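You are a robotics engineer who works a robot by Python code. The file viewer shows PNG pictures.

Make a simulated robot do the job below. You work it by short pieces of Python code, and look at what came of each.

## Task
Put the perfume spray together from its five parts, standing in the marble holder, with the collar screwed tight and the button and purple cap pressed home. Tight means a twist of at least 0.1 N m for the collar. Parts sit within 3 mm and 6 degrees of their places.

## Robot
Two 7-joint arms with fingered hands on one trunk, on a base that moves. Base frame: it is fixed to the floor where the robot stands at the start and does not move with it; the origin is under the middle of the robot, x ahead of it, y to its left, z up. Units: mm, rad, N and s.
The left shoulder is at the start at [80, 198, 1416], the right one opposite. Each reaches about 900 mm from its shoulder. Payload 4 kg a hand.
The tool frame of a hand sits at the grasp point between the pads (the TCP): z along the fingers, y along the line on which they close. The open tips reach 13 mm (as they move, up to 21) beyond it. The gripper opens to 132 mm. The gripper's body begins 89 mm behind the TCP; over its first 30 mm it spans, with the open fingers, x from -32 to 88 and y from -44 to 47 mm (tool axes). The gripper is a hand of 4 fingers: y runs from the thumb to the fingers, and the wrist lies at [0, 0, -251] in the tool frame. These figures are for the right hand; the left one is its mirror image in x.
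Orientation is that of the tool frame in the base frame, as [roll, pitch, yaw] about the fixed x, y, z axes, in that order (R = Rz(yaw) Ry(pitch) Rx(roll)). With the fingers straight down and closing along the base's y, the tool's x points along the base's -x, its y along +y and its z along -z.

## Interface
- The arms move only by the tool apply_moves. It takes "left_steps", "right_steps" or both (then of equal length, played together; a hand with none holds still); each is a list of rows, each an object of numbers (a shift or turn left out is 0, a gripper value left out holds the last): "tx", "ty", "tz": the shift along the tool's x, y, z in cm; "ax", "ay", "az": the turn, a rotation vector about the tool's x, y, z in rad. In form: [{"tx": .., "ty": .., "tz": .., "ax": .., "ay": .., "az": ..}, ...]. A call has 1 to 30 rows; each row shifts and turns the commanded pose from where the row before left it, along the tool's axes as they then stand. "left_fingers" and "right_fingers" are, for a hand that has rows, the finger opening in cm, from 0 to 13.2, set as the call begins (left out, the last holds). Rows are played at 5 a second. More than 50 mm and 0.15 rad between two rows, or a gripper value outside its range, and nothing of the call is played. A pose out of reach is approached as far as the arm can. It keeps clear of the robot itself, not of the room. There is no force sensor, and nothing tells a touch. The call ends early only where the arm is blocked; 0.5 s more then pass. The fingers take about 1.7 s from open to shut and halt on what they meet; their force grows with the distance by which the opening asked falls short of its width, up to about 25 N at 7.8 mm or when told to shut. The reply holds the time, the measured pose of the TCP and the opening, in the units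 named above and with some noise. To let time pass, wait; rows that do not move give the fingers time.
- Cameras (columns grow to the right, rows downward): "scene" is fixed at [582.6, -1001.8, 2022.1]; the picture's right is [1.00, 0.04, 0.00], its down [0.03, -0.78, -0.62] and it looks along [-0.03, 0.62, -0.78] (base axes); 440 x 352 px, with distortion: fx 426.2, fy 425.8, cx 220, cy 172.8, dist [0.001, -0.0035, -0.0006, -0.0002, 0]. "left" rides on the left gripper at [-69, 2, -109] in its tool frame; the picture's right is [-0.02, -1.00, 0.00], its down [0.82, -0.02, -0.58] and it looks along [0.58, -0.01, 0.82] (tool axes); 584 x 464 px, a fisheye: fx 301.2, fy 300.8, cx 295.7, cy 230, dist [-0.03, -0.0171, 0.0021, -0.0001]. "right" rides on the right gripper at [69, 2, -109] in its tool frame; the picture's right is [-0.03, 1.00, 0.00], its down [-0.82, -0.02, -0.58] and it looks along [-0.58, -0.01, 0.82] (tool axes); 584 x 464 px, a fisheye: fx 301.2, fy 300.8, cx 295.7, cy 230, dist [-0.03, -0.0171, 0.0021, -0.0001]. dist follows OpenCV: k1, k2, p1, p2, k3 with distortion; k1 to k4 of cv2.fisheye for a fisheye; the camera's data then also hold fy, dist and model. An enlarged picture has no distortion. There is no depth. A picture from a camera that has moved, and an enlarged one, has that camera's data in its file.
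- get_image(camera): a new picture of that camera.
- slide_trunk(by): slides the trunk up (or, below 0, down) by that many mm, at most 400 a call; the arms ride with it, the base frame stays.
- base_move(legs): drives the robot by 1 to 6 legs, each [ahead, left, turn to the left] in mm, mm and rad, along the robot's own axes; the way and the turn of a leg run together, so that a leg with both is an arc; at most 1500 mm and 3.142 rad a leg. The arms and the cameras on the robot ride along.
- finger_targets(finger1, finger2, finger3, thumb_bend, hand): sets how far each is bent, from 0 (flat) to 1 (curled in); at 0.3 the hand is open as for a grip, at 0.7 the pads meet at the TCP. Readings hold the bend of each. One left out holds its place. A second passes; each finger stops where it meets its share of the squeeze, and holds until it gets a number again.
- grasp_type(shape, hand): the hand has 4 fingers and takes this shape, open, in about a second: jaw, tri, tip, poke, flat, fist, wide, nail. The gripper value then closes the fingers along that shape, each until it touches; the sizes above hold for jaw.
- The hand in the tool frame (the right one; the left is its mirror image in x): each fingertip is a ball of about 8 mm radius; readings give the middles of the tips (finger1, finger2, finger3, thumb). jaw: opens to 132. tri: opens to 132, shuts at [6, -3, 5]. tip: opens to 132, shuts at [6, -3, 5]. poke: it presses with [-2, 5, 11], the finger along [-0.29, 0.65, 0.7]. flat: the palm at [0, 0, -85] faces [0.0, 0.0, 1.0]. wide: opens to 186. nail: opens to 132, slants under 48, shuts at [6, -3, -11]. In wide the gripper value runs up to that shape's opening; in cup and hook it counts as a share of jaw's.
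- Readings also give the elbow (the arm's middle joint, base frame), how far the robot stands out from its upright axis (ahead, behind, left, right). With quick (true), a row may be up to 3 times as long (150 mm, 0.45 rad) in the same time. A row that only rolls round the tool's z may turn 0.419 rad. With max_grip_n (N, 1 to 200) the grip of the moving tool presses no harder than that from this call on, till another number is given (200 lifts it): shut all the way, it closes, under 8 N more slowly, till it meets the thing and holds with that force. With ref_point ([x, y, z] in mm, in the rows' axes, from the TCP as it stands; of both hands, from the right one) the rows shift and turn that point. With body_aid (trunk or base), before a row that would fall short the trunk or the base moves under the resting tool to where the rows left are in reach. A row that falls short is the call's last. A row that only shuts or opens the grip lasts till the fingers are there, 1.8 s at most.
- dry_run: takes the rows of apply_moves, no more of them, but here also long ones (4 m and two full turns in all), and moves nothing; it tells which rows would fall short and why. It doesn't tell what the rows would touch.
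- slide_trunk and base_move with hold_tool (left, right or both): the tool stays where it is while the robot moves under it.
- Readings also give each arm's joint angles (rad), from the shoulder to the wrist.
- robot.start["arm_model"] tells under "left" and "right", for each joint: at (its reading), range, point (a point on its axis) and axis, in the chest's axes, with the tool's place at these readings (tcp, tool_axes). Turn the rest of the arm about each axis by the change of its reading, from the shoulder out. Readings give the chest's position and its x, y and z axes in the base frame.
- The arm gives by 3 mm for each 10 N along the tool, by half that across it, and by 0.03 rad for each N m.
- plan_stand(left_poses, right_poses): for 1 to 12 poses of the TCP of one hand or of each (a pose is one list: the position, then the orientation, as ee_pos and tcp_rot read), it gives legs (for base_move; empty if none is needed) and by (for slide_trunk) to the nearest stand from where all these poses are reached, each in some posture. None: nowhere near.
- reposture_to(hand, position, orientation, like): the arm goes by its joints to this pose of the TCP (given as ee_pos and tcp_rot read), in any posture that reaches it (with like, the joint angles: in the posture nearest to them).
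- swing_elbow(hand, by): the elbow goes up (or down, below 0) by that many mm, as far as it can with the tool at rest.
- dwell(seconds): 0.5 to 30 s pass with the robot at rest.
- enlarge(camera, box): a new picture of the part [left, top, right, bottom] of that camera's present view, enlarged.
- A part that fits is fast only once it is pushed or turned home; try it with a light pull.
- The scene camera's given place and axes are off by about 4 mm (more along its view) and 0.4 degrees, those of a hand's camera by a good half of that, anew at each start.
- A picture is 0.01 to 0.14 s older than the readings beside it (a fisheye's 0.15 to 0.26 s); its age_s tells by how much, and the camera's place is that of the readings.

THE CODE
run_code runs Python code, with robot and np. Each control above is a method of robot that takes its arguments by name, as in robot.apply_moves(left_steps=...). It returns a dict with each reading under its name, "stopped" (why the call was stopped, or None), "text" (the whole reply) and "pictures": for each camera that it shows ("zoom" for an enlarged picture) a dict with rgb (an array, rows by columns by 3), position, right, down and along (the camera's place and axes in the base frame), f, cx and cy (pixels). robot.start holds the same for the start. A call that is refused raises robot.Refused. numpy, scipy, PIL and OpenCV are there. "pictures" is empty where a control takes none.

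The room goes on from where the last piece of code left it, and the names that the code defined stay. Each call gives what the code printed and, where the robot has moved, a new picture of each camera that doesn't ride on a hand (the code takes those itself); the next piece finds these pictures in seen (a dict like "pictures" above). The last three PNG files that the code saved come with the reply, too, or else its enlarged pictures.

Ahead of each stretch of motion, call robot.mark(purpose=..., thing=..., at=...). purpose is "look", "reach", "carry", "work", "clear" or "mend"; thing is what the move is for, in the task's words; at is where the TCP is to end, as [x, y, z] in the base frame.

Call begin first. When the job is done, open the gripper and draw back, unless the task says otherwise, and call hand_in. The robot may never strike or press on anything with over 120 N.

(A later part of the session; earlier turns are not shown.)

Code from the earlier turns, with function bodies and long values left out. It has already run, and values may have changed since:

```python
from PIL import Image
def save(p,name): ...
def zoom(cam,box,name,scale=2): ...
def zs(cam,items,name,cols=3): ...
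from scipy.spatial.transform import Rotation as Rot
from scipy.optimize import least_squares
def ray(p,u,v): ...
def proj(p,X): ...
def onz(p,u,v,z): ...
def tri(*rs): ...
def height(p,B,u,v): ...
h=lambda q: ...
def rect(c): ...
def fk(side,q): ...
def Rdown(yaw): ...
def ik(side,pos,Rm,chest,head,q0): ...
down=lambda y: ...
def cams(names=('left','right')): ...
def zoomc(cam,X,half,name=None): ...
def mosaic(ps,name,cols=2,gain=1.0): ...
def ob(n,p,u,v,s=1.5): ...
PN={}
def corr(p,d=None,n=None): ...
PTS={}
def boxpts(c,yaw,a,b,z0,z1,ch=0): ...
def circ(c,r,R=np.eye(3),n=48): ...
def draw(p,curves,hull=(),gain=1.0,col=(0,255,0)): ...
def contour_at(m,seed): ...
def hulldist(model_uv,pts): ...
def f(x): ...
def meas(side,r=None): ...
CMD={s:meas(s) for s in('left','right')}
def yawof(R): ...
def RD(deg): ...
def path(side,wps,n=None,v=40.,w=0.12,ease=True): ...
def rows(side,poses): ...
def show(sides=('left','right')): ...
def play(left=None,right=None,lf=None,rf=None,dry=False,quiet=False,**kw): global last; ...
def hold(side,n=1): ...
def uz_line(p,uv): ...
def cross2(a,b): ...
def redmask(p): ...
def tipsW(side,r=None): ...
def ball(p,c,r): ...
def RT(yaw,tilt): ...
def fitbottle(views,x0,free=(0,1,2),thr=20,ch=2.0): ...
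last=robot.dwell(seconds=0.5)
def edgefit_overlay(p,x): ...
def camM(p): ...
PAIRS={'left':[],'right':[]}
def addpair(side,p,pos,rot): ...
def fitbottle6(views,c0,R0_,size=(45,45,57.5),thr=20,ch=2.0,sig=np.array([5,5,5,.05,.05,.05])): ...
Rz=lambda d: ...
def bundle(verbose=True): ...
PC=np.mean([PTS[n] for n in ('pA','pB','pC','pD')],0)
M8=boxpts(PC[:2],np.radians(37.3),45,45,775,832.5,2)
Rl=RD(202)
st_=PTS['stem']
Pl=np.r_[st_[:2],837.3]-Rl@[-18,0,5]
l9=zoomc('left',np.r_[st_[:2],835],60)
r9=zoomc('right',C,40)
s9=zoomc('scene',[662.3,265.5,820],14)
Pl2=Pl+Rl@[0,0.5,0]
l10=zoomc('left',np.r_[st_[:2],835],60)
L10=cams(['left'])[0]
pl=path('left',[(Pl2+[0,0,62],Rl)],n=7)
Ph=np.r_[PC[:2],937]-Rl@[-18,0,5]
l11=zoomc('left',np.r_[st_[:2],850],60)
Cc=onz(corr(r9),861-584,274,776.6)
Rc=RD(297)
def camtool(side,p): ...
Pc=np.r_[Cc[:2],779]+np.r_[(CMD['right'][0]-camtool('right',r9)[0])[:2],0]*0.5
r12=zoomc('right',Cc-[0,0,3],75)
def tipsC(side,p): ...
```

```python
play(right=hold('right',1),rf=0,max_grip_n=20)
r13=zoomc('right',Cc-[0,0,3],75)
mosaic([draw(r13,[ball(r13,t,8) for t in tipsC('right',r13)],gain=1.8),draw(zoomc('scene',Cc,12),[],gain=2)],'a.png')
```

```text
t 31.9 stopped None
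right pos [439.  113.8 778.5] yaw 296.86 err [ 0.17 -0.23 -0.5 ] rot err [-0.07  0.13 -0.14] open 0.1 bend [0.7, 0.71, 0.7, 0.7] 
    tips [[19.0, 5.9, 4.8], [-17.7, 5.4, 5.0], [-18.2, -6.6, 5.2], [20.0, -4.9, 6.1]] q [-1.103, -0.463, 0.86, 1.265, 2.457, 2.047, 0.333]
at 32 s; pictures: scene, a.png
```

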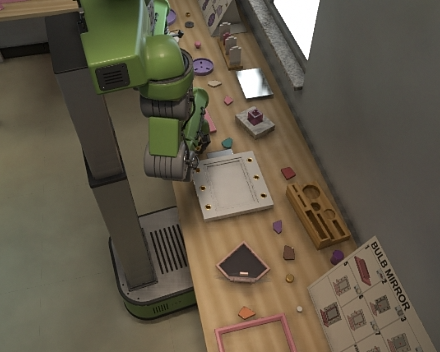

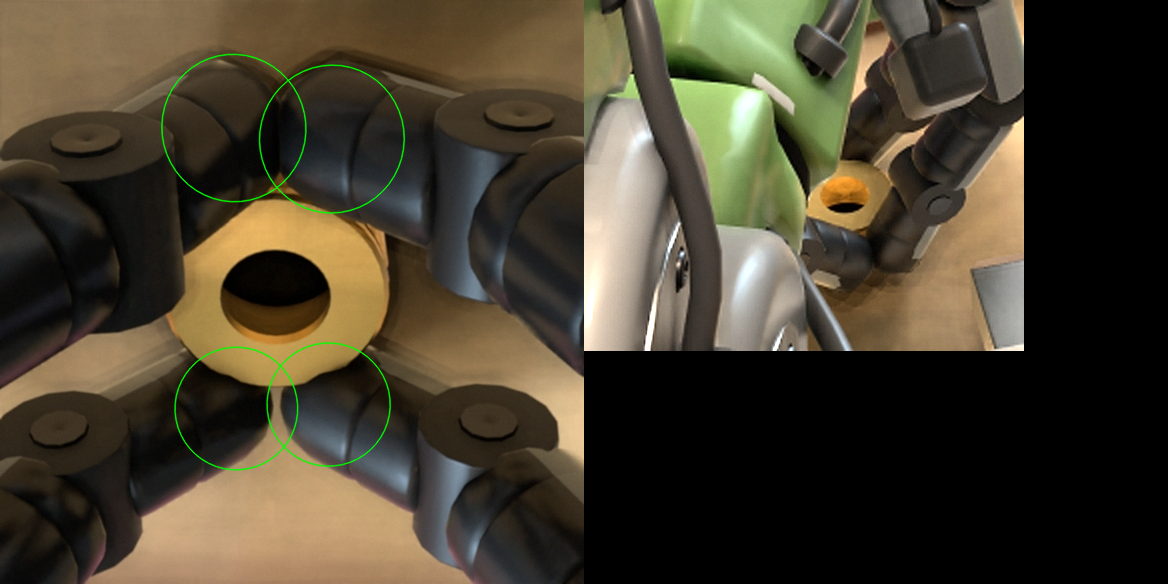

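```python
robot.mark(purpose='carry',thing='collar',at=[610,30,900])
Pc2=Pc+[0,0,35]
play(right=path('right',[(Pc2,Rc)],n=4)+[(Pc2,Rc)])
r14=zoomc('right',Cc+[0,0,32],75)
mosaic([draw(r14,[],gain=1.8),draw(zoomc('scene',Cc+[0,0,30],14),[],gain=2)],'a.png')
```

```text
t 33.1 stopped None
right pos [438.2 112.6 813.3] yaw 296.80 err [-0.63 -1.43 -0.7 ] rot err [-0.12  0.11 -0.2 ] open 0.1 bend [0.72, 0.73, 0.71, 0.7] 
    tips [[17.2, 4.4, 5.4], [-17.5, 1.1, 3.0], [-18.4, -5.3, 3.5], [19.8, -1.7, 4.0]] q [-1.101, -0.513, 0.956, 1.306, 2.382, 2.176, 0.258]
at 33 s; pictures: scene, a.png
```

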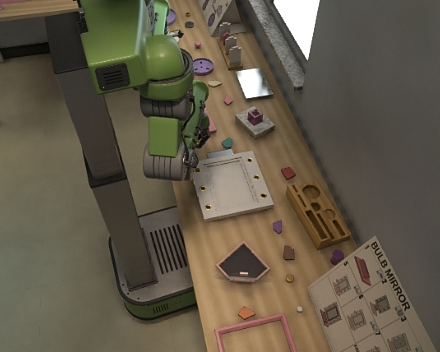

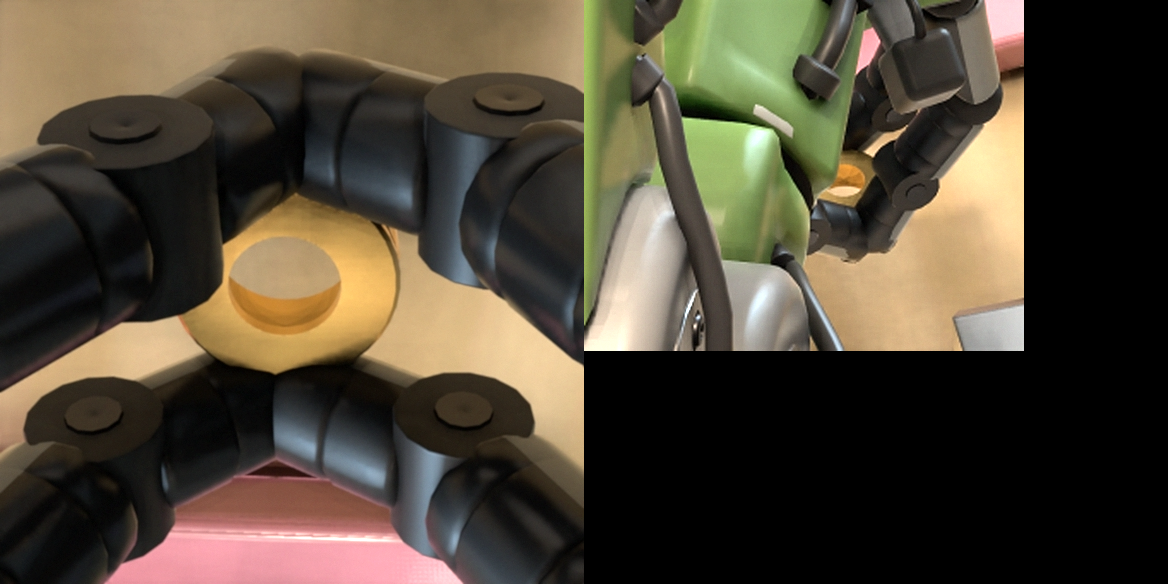

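```python
Pw=np.array([570,5,872.])
pr=path('right',[(Pc2+[30,-30,35],RD(315)),(Pw,RD(385))],n=15)
Ph=np.r_[PC[:2],935-5]-Rl@[-18,0,5]
pl=path('left',[(np.array([380,430,930.]),Rl),(np.array([540,330,938.]),Rl),(Ph,Rl)],n=16)
pl=hold('left',2)+pl
play(left=pl,right=pr,dry=True)
```

```text
left hand would fall short: row 7 (row 7: the arm would meet the robot's body; short by 19.0 mm and 0.0 rad; another posture of the arm reaches the last pose; with body_aid the robot looks for a place from which the rows are in reach)
left fingertips at the last pose, as now bent (base frame): [[658.0, 276.0, 931.0], [627.0, 258.0, 932.0], [631.0, 248.0, 932.0], [667.0, 256.0, 931.0]]
right fingertips at the last pose, as now bent (base frame): [[588.0, 8.0, 867.0], [554.0, -4.0, 869.0], [552.0, 1.0, 868.0], [586.0, 14.0, 868.0]]
at 33 s; pictures: scene
```

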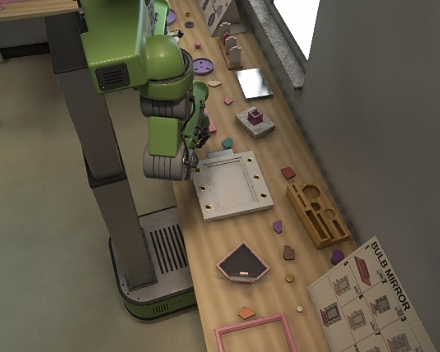

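```python
pl=hold('left',1)+path('left',[(np.array([410,475,922.]),Rl),(np.array([560,385,935.]),Rl),(Ph,Rl)],n=16)
play(left=pl,right=pr,dry=True)
```

```text
every row is in reach
left fingertips at the last pose, as now bent (base frame): [[658.0, 276.0, 932.0], [627.0, 258.0, 933.0], [631.0, 248.0, 933.0], [667.0, 256.0, 932.0]]
right fingertips at the last pose, as now bent (base frame): [[588.0, 8.0, 867.0], [554.0, -4.0, 869.0], [552.0, 1.0, 868.0], [586.0, 14.0, 868.0]]
at 33 s; pictures: scene
```

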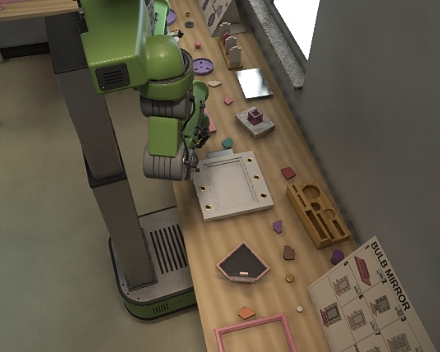

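```python
robot.mark(purpose='carry',thing='pump (left hand), collar aside (right hand)',at=list(map(float,Ph)))
play(left=pl+[pl[-1]]*2,right=pr)
NK=np.r_[PC[:2],844.8]
l15=zoomc('left',NK+[0,0,30],60); s15=zoomc('scene',NK+[0,0,40],18)
r15=zoomc('right',CMD['right'][0]-[0,0,6],75)
mosaic([draw(l15,[circ(NK,9),circ(NK,7)],gain=1.5),draw(r15,[],gain=1.6)],'a.png')
Image.fromarray(draw(s15,[circ(NK,9),np.array([NK,NK+[0,0,100]])],gain=1.8)).resize((1100,878),Image.BICUBIC).save('b.png')
```

```text
t 37.8 stopped None
left pos [646.1 257.1 935.4] yaw 202.04 err [ 0.42 -1.54  0.4 ] rot err [0.01 0.07 0.04] open 8.3 bend [0.69, 0.72, 0.72, 0.67] 
    tips [[-17.8, 11.0, 4.3], [17.6, 5.6, 3.5], [18.4, -4.5, 2.9], [-17.5, -11.4, 4.0]] q [-0.112, -0.428, 1.51, 0.803, 0.916, -2.41, 2.601]
right pos [569.7   4.3 871.7] yaw 24.81 err [-0.3 -0.7 -0.3] rot err [-0.14  0.38 -0.19] open 0.1 bend [0.72, 0.73, 0.71, 0.7] 
    tips [[17.2, 4.4, 5.4], [-17.5, 1.1, 3.0], [-18.4, -5.3, 3.5], [19.8, -1.7, 4.0]] q [-0.565, -0.927, 1.328, 1.408, 2.314, 2.283, -1.881]
at 38 s; pictures: scene, a.png, b.png
```

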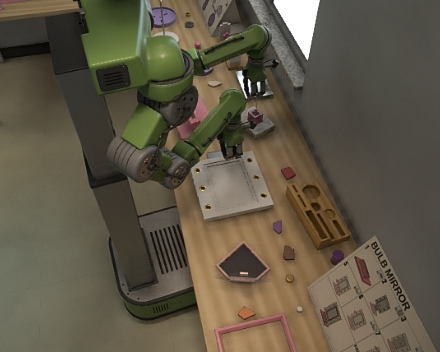

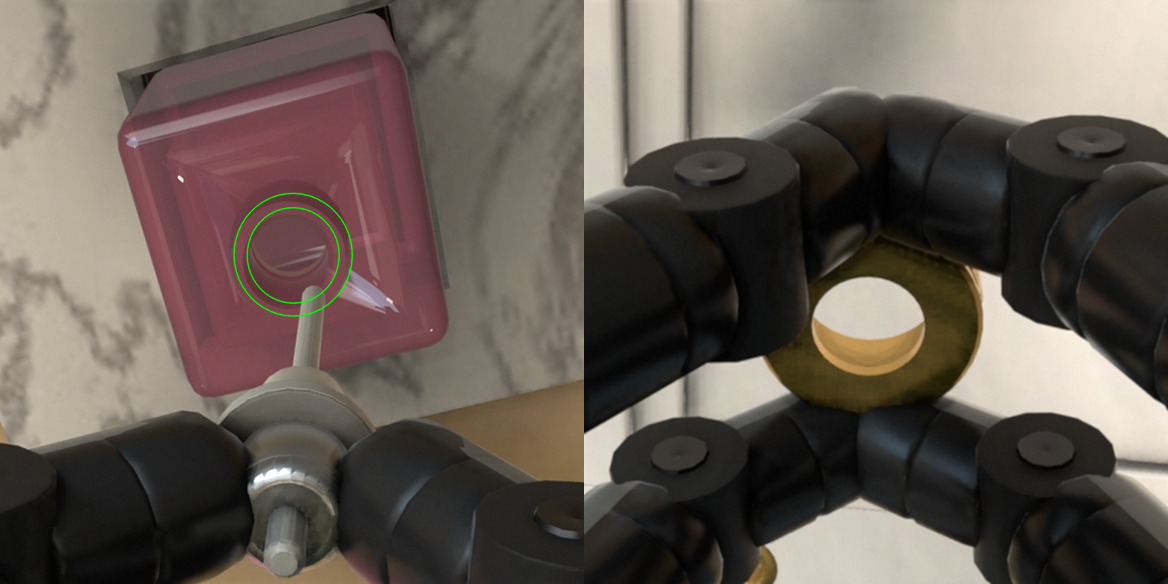

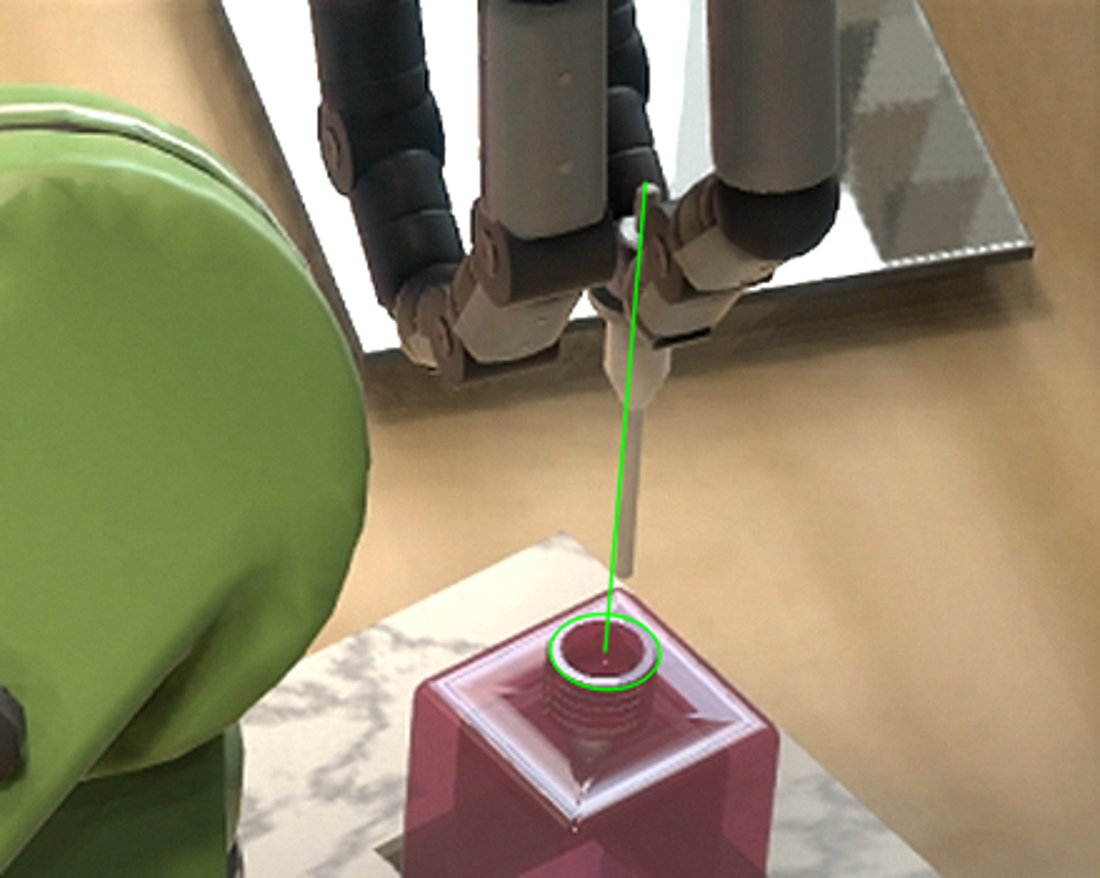

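```python
k=lambda q,s=2.5:((q[0]+.5)/s-.5,(q[1]+.5)/s-.5)
A,e1=tri(ray(corr(l15),313,295),ray(corr(s15),*k((624.5,570)))); B,e2=tri(ray(corr(l15),284,558),ray(corr(s15),*k((650,190))))
print(A,e1,B,e2,np.linalg.norm(B-A)); ax=(B-A)/np.linalg.norm(B-A); print(np.degrees(ax[:2]))
print('neck',tri(ray(corr(l15),291,253),ray(corr(s15),*k((604,651)))),NK)
```

```text
[663.97 262.63 865.48] [0.35, 0.35] [662.72 265.23 943.59] [0.61, 0.61] 78.15819736327622
[-0.91  1.91]
neck (array([662.43, 265.78, 844.37]), [0.12, 0.12]) [662.37 265.39 844.8 ]
at 38 s; pictures: none, as the robot has not moved
```

```python
def realign(side,pivot,axis,target):
    "pose that turns `axis` upright and brings `pivot` to `target`"
    p,R=CMD[side]; v=np.cross(axis,[0,0,1.]); D=Rot.from_rotvec(v/max(np.linalg.norm(v),1e-9)*np.arcsin(np.linalg.norm(v))).as_matrix()
    return np.array(target)+D@(p-pivot),D@R
NK=np.array([662.4,265.6,844.6])
p1,R1_=realign('left',B,ax,np.r_[NK[:2],B[2]-10]); p2=p1-[0,0,60]
play(left=path('left',[(p1,R1_)],n=3,ease=False)+[(p1-[0,0,d],R1_) for d in (8,18,29,40,49,56,60,60,60)])
l16=zoomc('left',NK+[0,0,8],60); s16=zoomc('scene',NK+[0,0,10],14)
mosaic([draw(l16,[circ(NK,9),circ(NK+[0,0,9],9),circ(NK+[0,0,29],2)],gain=1.5),np.array(Image.fromarray(draw(s16,[circ(NK,9),circ(NK+[0,0,9],9),circ(NK+[0,0,29],2)],gain=1.8)).resize((880,702),Image.BICUBIC))],'a.png')
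```

```text
t 40.3 stopped None
left pos [643.5 258.7 865.6] yaw 202.15 err [-1.72 -0.6   0.54] rot err [-0.01 -0.02  0.15] open 8.3 bend [0.69, 0.72, 0.72, 0.67] 
    tips [[-17.8, 11.0, 4.3], [17.6, 5.6, 3.5], [18.4, -4.5, 2.9], [-17.5, -11.4, 4.0]] q [-0.129, -0.396, 1.306, 0.857, 0.75, -2.217, 2.478]
at 40 s; pictures: scene, a.png
```

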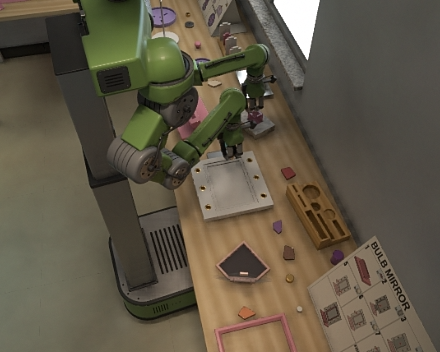

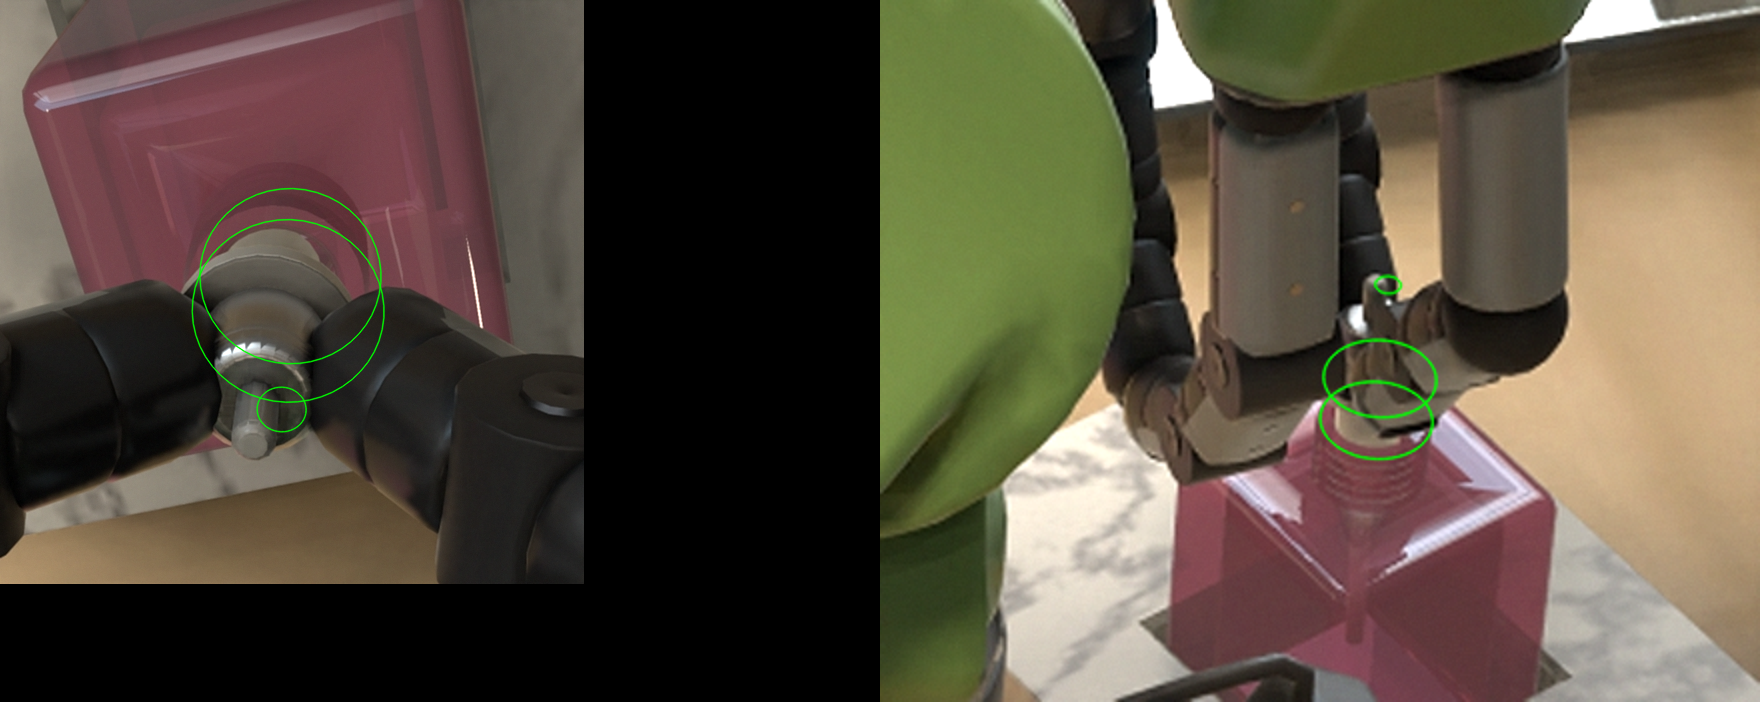

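```python
p3_=p2+[1.8,0,-8.5]
play(left=[(p2+[1.4,0,-2],R1_),(p2+[1.8,0,-5.5],R1_),(p3_,R1_),(p3_,R1_),(p3_,R1_)])
def look2(lcam,name='a.png',extra=()):
    l=zoomc(lcam,NK+[0,0,4],60); s=zoomc('scene',NK+[0,0,4],14); cs=[circ(NK,9),circ(NK+[0,0,22],2)]+list(extra)
    M=boxpts(PC[:2],np.radians(37.3),45,45,815,832.5,2)
    mosaic([draw(l,cs,[M],gain=1.5),np.array(Image.fromarray(draw(s,cs,gain=1.8)).resize((880,702),Image.BICUBIC))],name); return l,s
l17,s17=look2('left')
```

```text
t 41.4 stopped None
left pos [646.  260.6 857.6] yaw 202.15 err [-1.02  1.3   1.04] rot err [-0.01 -0.02  0.15] open 8.3 bend [0.69, 0.72, 0.72, 0.67] 
    tips [[-17.8, 11.0, 4.3], [17.6, 5.6, 3.5], [18.4, -4.5, 2.9], [-17.5, -11.4, 4.0]] q [-0.129, -0.379, 1.278, 0.85, 0.731, -2.187, 2.461]
at 41 s; pictures: scene, a.png
```

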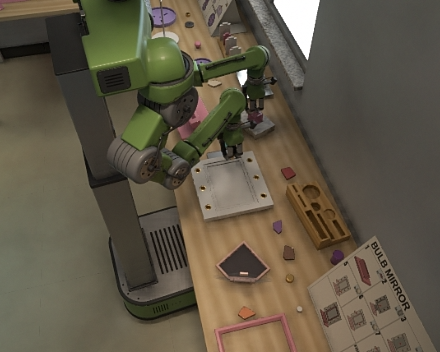

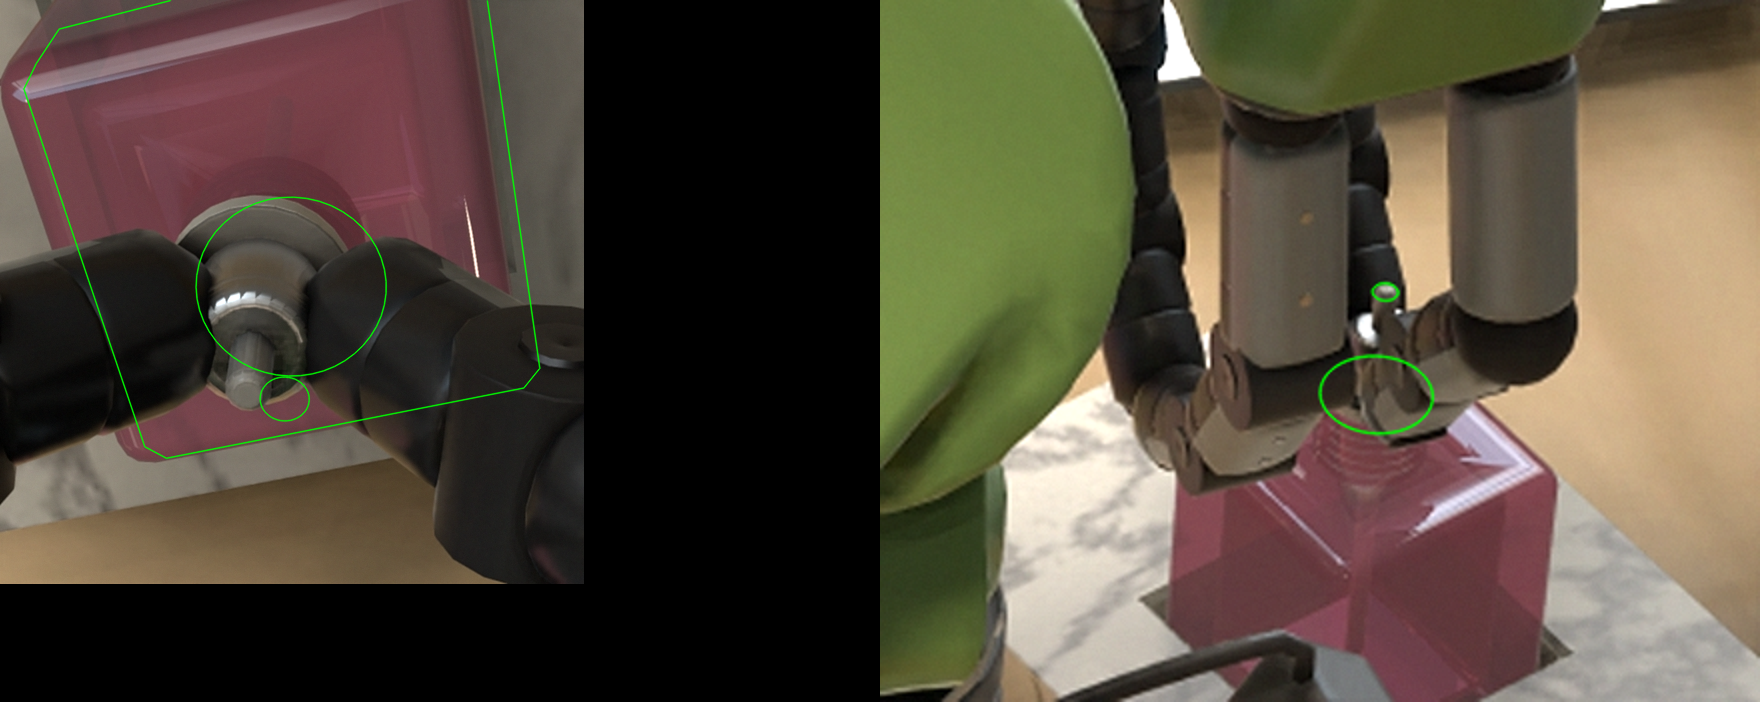

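```python
def RTl(yaw,tilt): return RD(yaw)@Rot.from_euler('y',np.radians(tilt)).as_matrix()
Po=np.array([640,448,880.]); Ro=RTl(250,20)
ch=np.array(last['chest position']); print(ik('left',Po,Ro,ch,0.386,np.array(last['left_joint angles']))[:2])
pl=hold('left',3)+path('left',[(p3_+[0,3,32],R1_),(np.array([642,360,895.]),RTl(228,8)),(Po,Ro)],n=13)
Rs=RD(445); Pcv=np.r_[NK[:2],892]
print(ik('right',Pcv,Rs,ch,0.386,np.array(last['right_joint angles']))[:2])
pr=hold('right',9)+path('right',[(np.array([625,150,900.]),RD(420)),(Pcv,Rs)],n=14)
play(left=pl,right=pr,dry=True)
```

```text
(array([ 0.37,  0.5 ,  0.81,  0.22,  1.02, -2.32,  2.91]), np.float64(0.003526439795055394))
(array([-0.71,  0.41,  0.75,  0.56,  2.41,  2.13, -2.69]), np.float64(0.004570054503479418))
every row is in reach
left fingertips at the last pose, as now bent (base frame): [[635.0, 467.0, 871.0], [628.0, 434.0, 884.0], [638.0, 430.0, 884.0], [655.0, 459.0, 871.0]]
right fingertips at the last pose, as now bent (base frame): [[668.0, 282.0, 887.0], [662.0, 247.0, 889.0], [656.0, 247.0, 888.0], [662.0, 284.0, 888.0]]
at 41 s; pictures: scene
```

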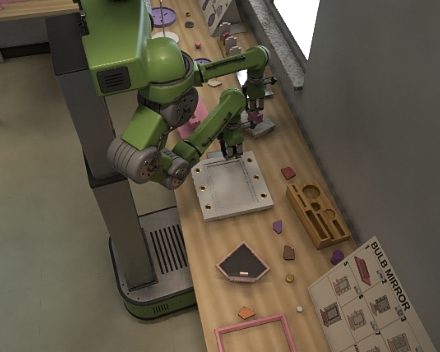

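```python
Ro=RTl(246,20)
pl=hold('left',3)+path('left',[(p3_+[0,3,32],R1_),(np.array([642,360,895.]),RTl(226,8)),(Po,Ro)],n=12)
robot.mark(purpose='clear',thing='pump',at=list(map(float,Po)))
play(left=pl+[pl[-1]],lf=110,max_grip_n=200)
L18=cams(['left'])[0]; l18=zoomc('left',NK+[0,0,0],40); s18=zoomc('scene',NK+[0,0,4],12)
cs=[circ(NK,9),circ(NK+[0,0,22],2)]
mosaic([L18,draw(l18,cs,gain=1.5)],'a.png'); Image.fromarray(draw(s18,cs,gain=1.5)).resize((880,702),Image.BICUBIC).save('b.png')
```

```text
t 47.0 stopped None
left pos [640.2 449.  881.5] yaw 246.15 err [0.2 1.  1.5] rot err [ 0.12 -0.02  0.14] open 110.9 bend [0.37, 0.37, 0.37, 0.37] 
    tips [[-17.6, 62.5, 5.9], [18.8, 62.5, 6.3], [17.5, -63.0, 6.2], [-18.2, -63.1, 5.1]] q [0.358, 0.51, 0.853, 0.138, 0.976, -2.293, 2.831]
at 47 s; pictures: scene, a.png, b.png
```

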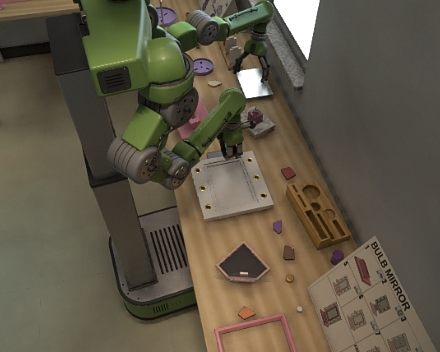

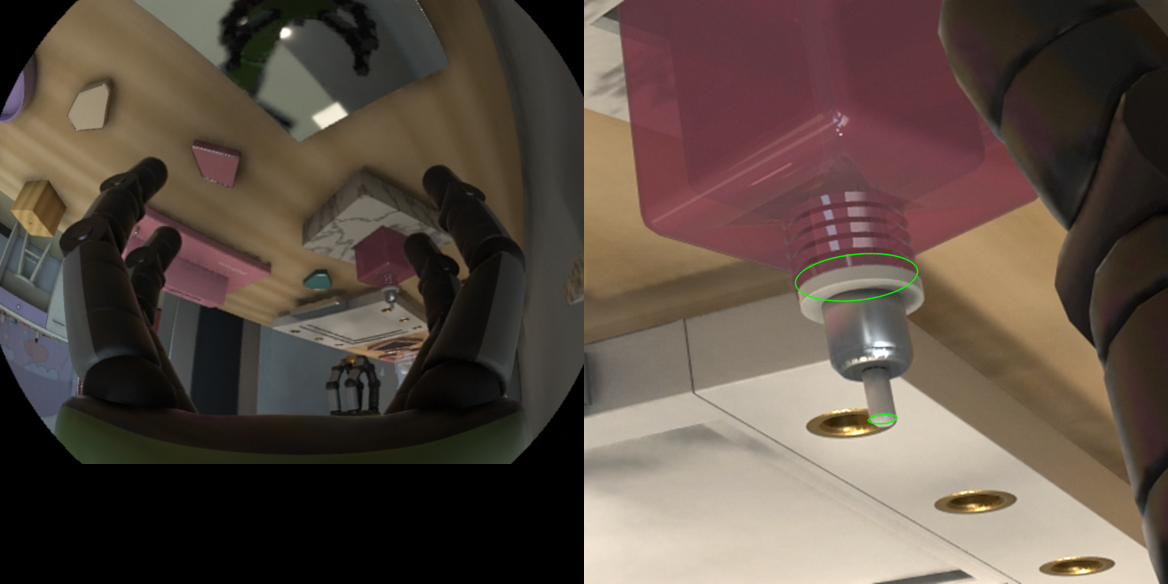

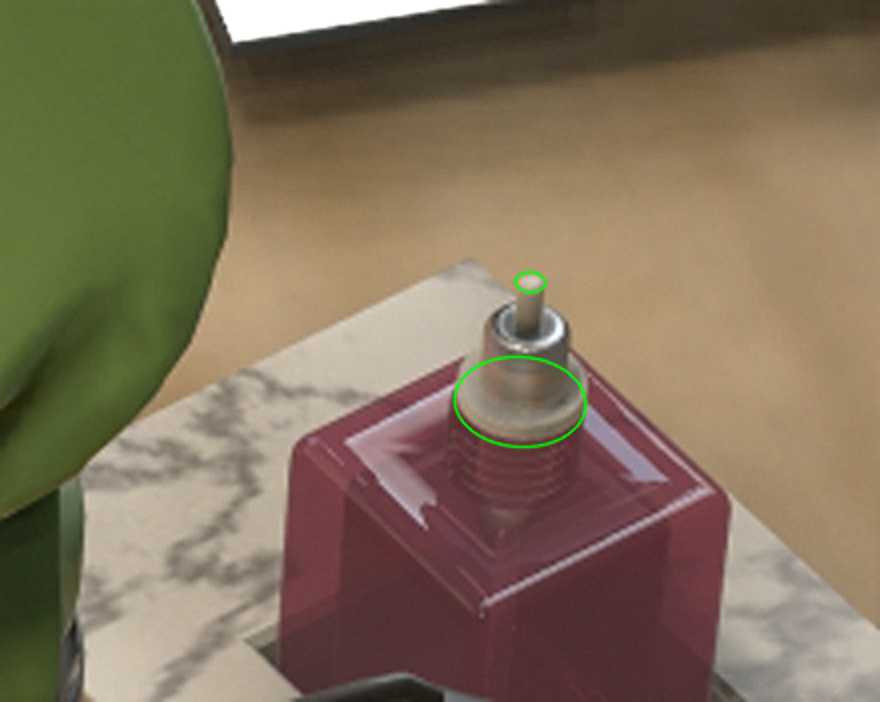

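```python
Rs=RD(452); Pcv=np.r_[NK[:2],890]
pr=path('right',[(np.array([625,150,898.]),RD(422)),(Pcv,Rs)],n=13)
robot.mark(purpose='carry',thing='collar',at=list(map(float,np.r_[NK[:2],858])))
play(right=pr+[pr[-1]]*2)
def look3(zc=12,name='a.png',cs=None,hr=75):
    r=zoomc('right',np.r_[NK[:2],CMD['right'][0][2]-zc],hr); l=zoomc('left',np.r_[NK[:2],CMD['right'][0][2]-zc-5],40); s=zoomc('scene',np.r_[NK[:2],CMD['right'][0][2]-zc],12)
    cs=[circ(NK+[0,0,2],9),circ(NK+[0,0,22],2)] if cs is None else cs
    M=boxpts(PC[:2],np.radians(37.3),45,45,815,832.5,2)
    mosaic([draw(r,cs,[M],gain=1.7),draw(l,cs,gain=1.6),np.array(Image.fromarray(draw(s,cs,gain=1.7)).resize((732,584),Image.BICUBIC))],name,3); return r,l,s
r19,l19,s19=look3()
```

```text
t 50.9 stopped None
right pos [663.7 265.3 889.5] yaw 91.90 err [ 1.3 -0.3 -0.5] rot err [-0.11 -0.04 -0.1 ] open 0.1 bend [0.72, 0.73, 0.71, 0.7] 
    tips [[17.2, 4.4, 5.4], [-17.5, 1.1, 3.0], [-18.4, -5.3, 3.5], [19.8, -1.7, 4.0]] q [-0.705, 0.37, 0.906, 0.391, 2.452, 2.049, -2.77]
at 51 s; pictures: scene
```

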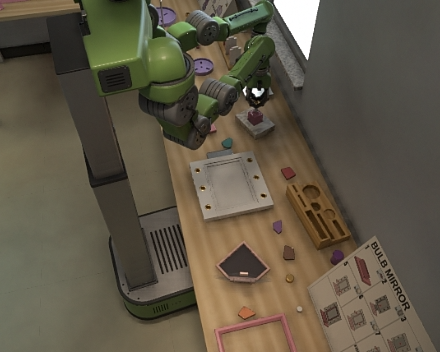

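View /workdir/runs/start0/a.png

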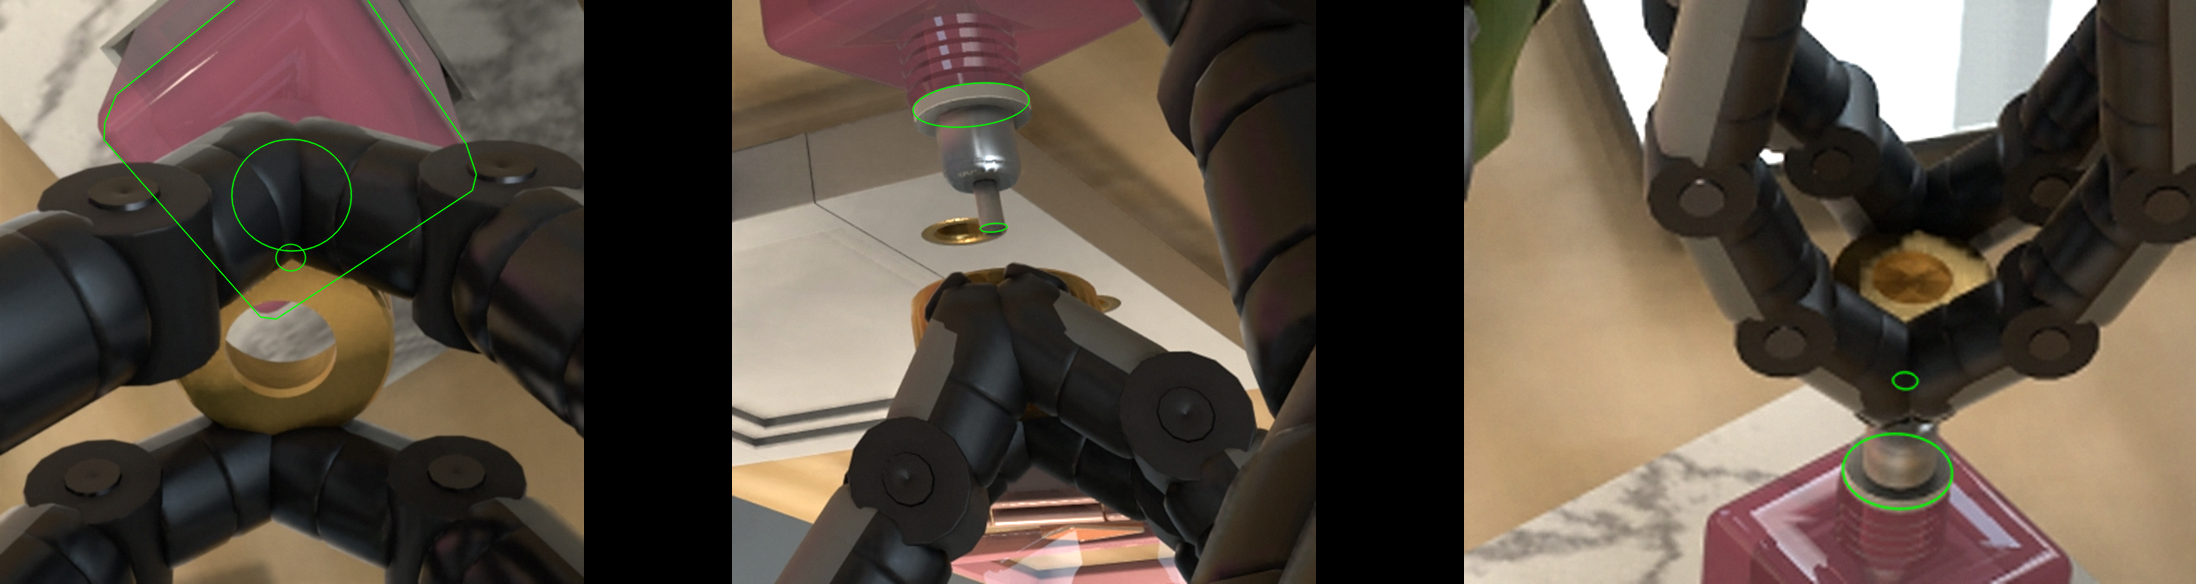

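```python
def fixpose(p,pts,uvs):
    "shift this picture's camera (across its view) so that known points fall on their pixels"
    PN[p['stamp']]=np.zeros(6); M=camM(p)
    def f(x):
        q=corr(p,None,np.r_[M@x,0,0,0]); return np.r_[(proj(q,np.array(pts))-np.array(uvs)).ravel()/1.5,x/[2,2,1.]]
    s=least_squares(f,np.zeros(3)); PN[p['stamp']]=np.r_[M@s.x,0,0,0]; print('camera shift',M@s.x,'res',s.fun[:-3]*1.5)
print(proj(corr(r19),np.array([PTS['pA'],PTS['pB'],PTS['pC'],PTS['pD']])))
Hs=k((449,277),732/440)
print(tri(ray(corr(r19),281,349),ray(corr(s19),*Hs)))
im=draw(r19,[circ(PTS[n],0.5) for n in ('pA','pB','pC','pD')],gain=1.9)
Image.fromarray(im).resize((1168,1168),Image.BICUBIC).save('a.png')
l19b=zoomc('left',np.r_[NK[:2],876],40); Image.fromarray(draw(l19b,[circ(np.r_[NK[:2],875],13.5)],gain=2.2)).resize((876,876),Image.BICUBIC).save('b.png')
```

```text
[[ 105.85   55.47]
 [ 322.56 -123.43]
 [ 474.02  108.4 ]
 [ 268.2   251.24]]
(array([661.85, 265.07, 889.45]), [0.4, 0.4])
at 51 s; pictures: a.png, b.png
```

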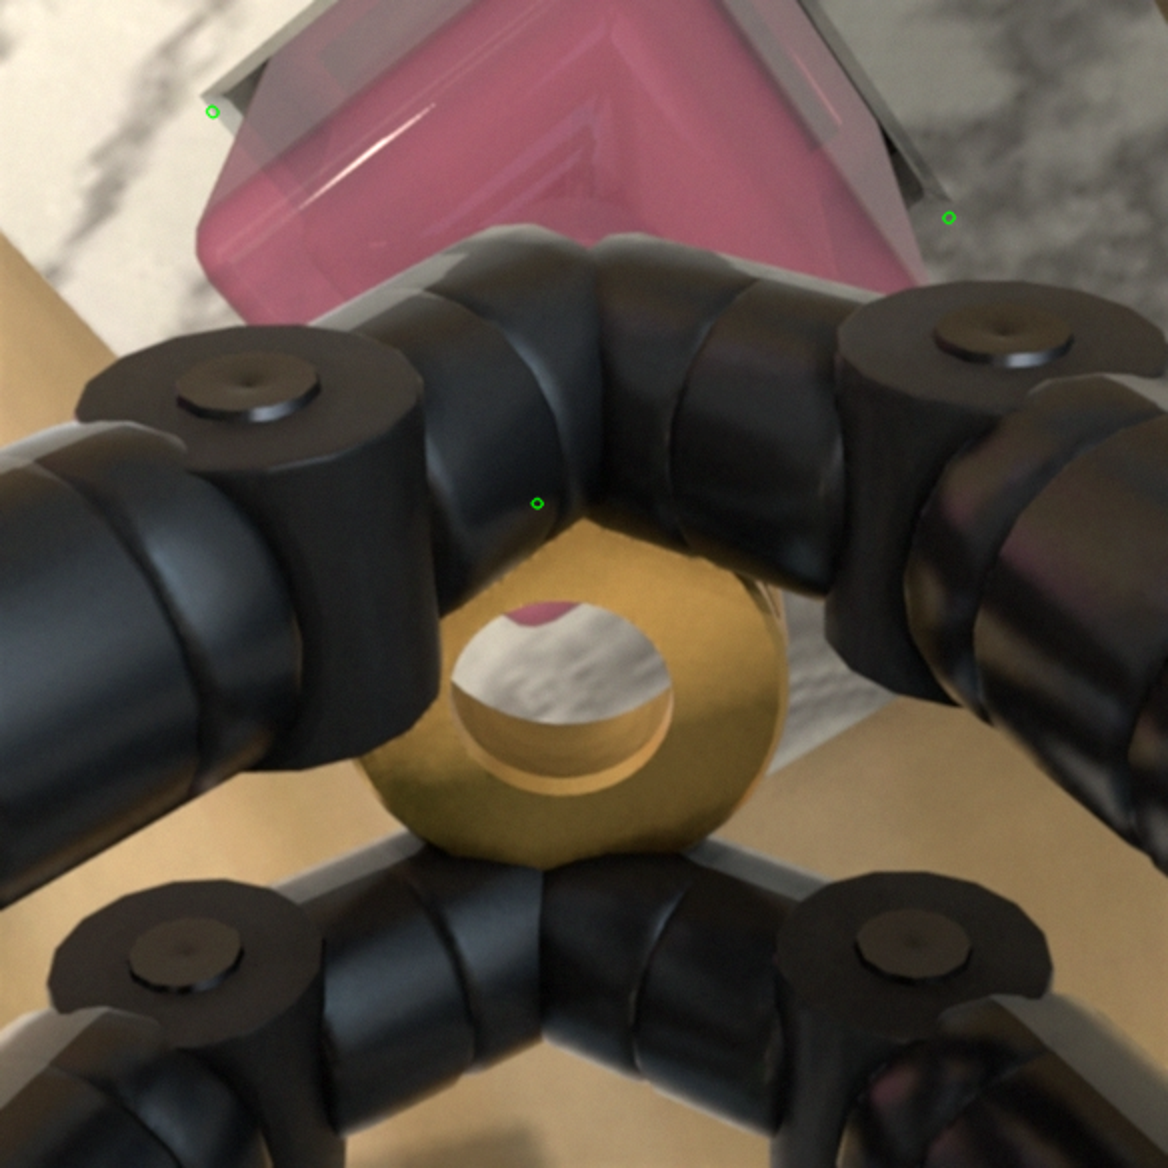

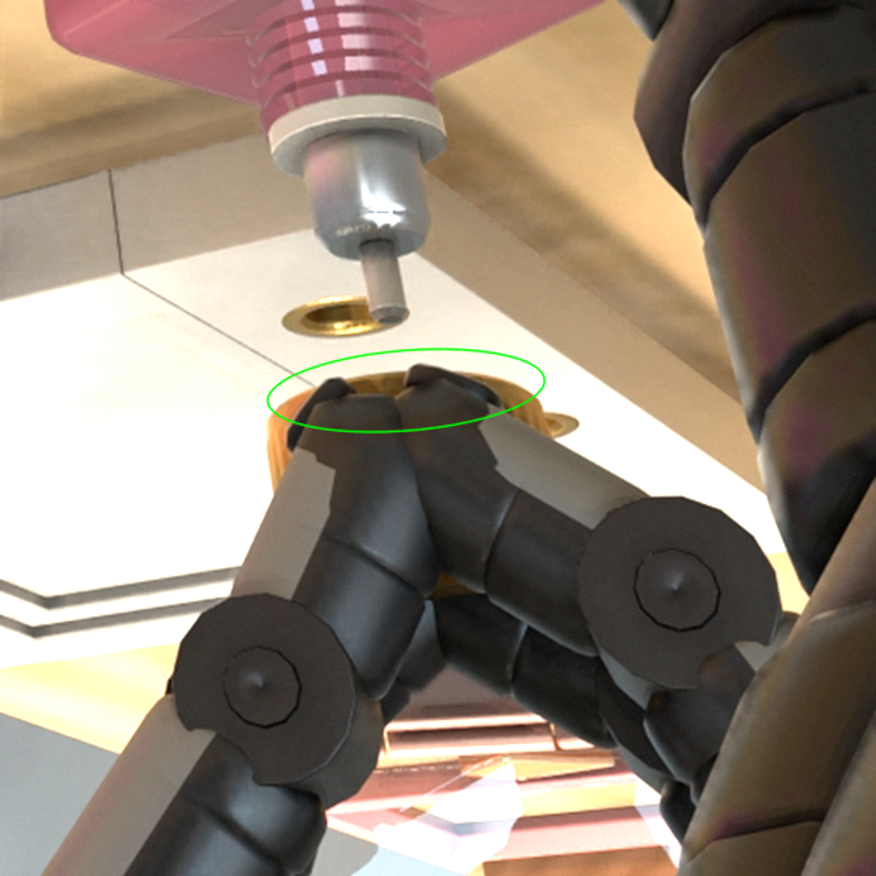

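```python
fixpose(r19,[PTS['pA'],PTS['pC']],[(100.8,47.8),(475,98.5)])
Hc,e=tri(ray(corr(r19),280.8,348.8),ray(corr(s19),*Hs)); print(Hc,e,'offset',NK[:2]-Hc[:2])
d=NK[:2]-Hc[:2]
Pc3=Pcv+np.r_[d*0.8,-19]
play(right=path('right',[(Pc3,Rs)],n=4)+[(Pc3,Rs)]*2)
def look3(zc=12,name='a.png',cs=None,hr=75,hl=40):
    z=CMD['right'][0][2]-zc
    r=zoomc('right',np.r_[NK[:2],z],hr); l=zoomc('left',np.r_[NK[:2],z-5],hl); s=zoomc('scene',np.r_[NK[:2],z],12)
    cs=[circ(NK+[0,0,22],2)] if cs is None else cs
    mosaic([draw(r,cs+[circ(PTS[n],0.5) for n in ('pA','pB','pC','pD')],gain=1.7),draw(l,cs,gain=1.7),np.array(Image.fromarray(draw(s,cs,gain=1.7)).resize((732,584),Image.BICUBIC))[:,74:658]],name,3); return r,l,s
r20,l20,s20=look3()
```

```text
camera shift [ 0.39 -1.78 -0.39] res [ 1.77 -1.33 -1.78  1.5 ]
[662.01 264.11 890.31] [0.18, 0.18] offset [0.39 1.49]
t 52.4 stopped None
right pos [663.9 266.1 869.9] yaw 91.90 err [ 1.19 -0.7  -1.1 ] rot err [-0.11 -0.04 -0.1 ] open 0.1 bend [0.72, 0.73, 0.71, 0.7] 
    tips [[17.2, 4.4, 5.4], [-17.5, 1.1, 3.0], [-18.4, -5.3, 3.5], [19.8, -1.7, 4.0]] q [-0.707, 0.394, 0.833, 0.394, 2.487, 1.983, -2.735]
at 52 s; pictures: scene, a.png
```

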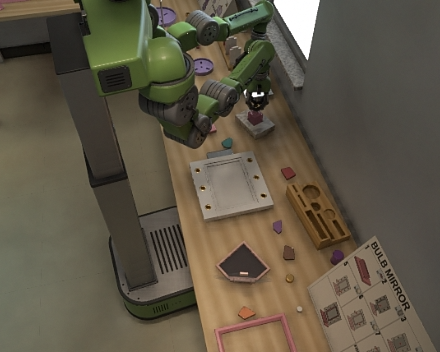

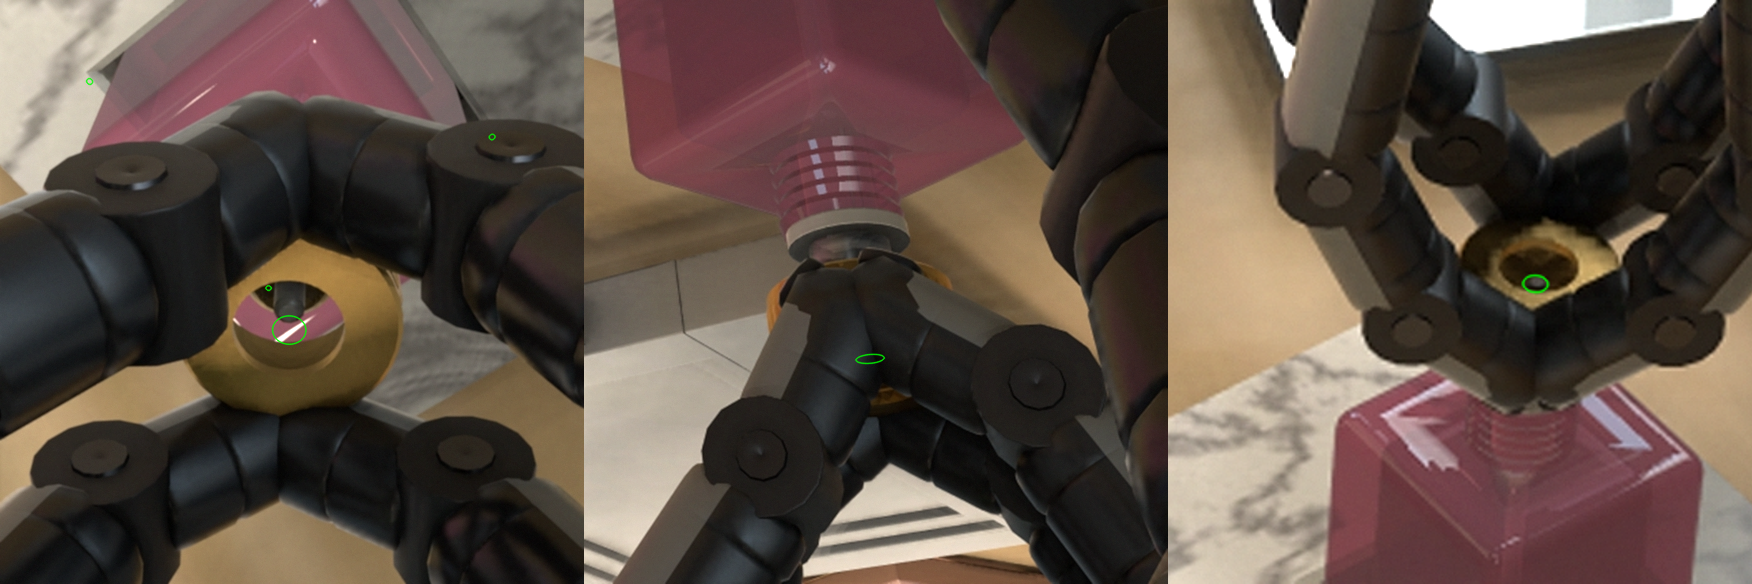

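```python
ks=lambda u,v:k((u-1168+74,v),732/440)
a_,e1=tri(ray(corr(r20),289,307),ray(corr(s20),*ks(1536,284))); b_,e2=tri(ray(corr(r20),289,325),ray(corr(s20),*ks(1539,267)))
print(a_,e1,b_,e2,a_-b_)
rr=zoomc('right',np.r_[NK[:2],868],40)
Image.fromarray(draw(rr,[],gain=2.4)).save('a.png')
Image.fromarray(draw(s20,[],gain=2.6)[100:220,160:300]).resize((980,840),Image.BICUBIC).save('b.png')
```

```text
[662.56 267.59 864.65] [0.15, 0.15] [662.7  267.43 868.53] [0.24, 0.24] [-0.14  0.16 -3.87]
at 52 s; pictures: a.png, b.png
```

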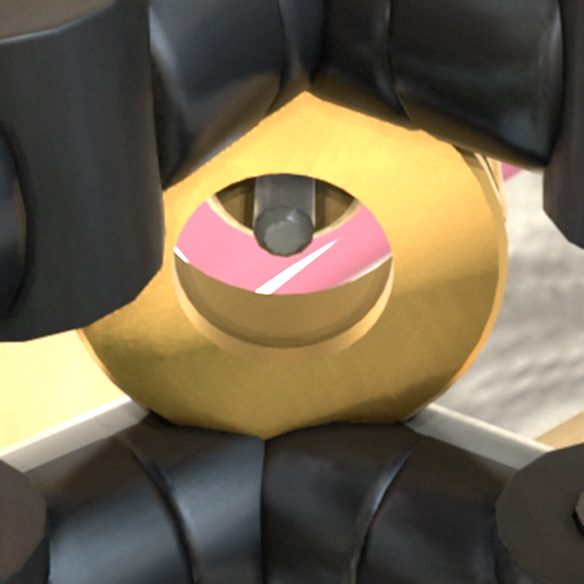

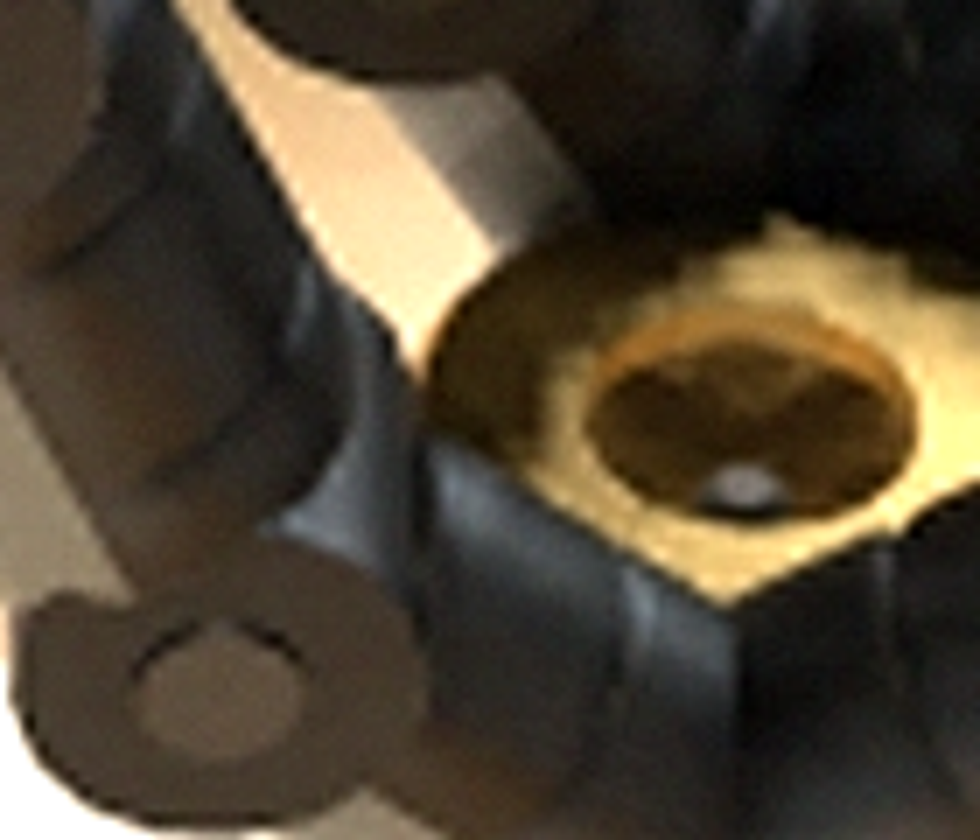

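```python
Pc4=Pc3+[-0.1,0.1,-16]
play(right=path('right',[(Pc4,Rs)],n=5)+[(Pc4,Rs)]*2)
r21,l21,s21=look3(zc=4,hr=55)
```

```text
t 53.8 stopped None
right pos [663.  266.8 856.2] yaw 91.90 err [ 0.39 -0.1   1.2 ] rot err [ 0.   -0.03 -0.1 ] open 0.1 bend [0.72, 0.73, 0.71, 0.7] 
    tips [[18.5, 4.1, 3.6], [-17.5, 1.1, 3.0], [-18.4, -5.3, 3.5], [19.8, -1.7, 4.0]] q [-0.707, 0.403, 0.789, 0.401, 2.51, 1.939, -2.71]
at 54 s; pictures: scene, a.png
```

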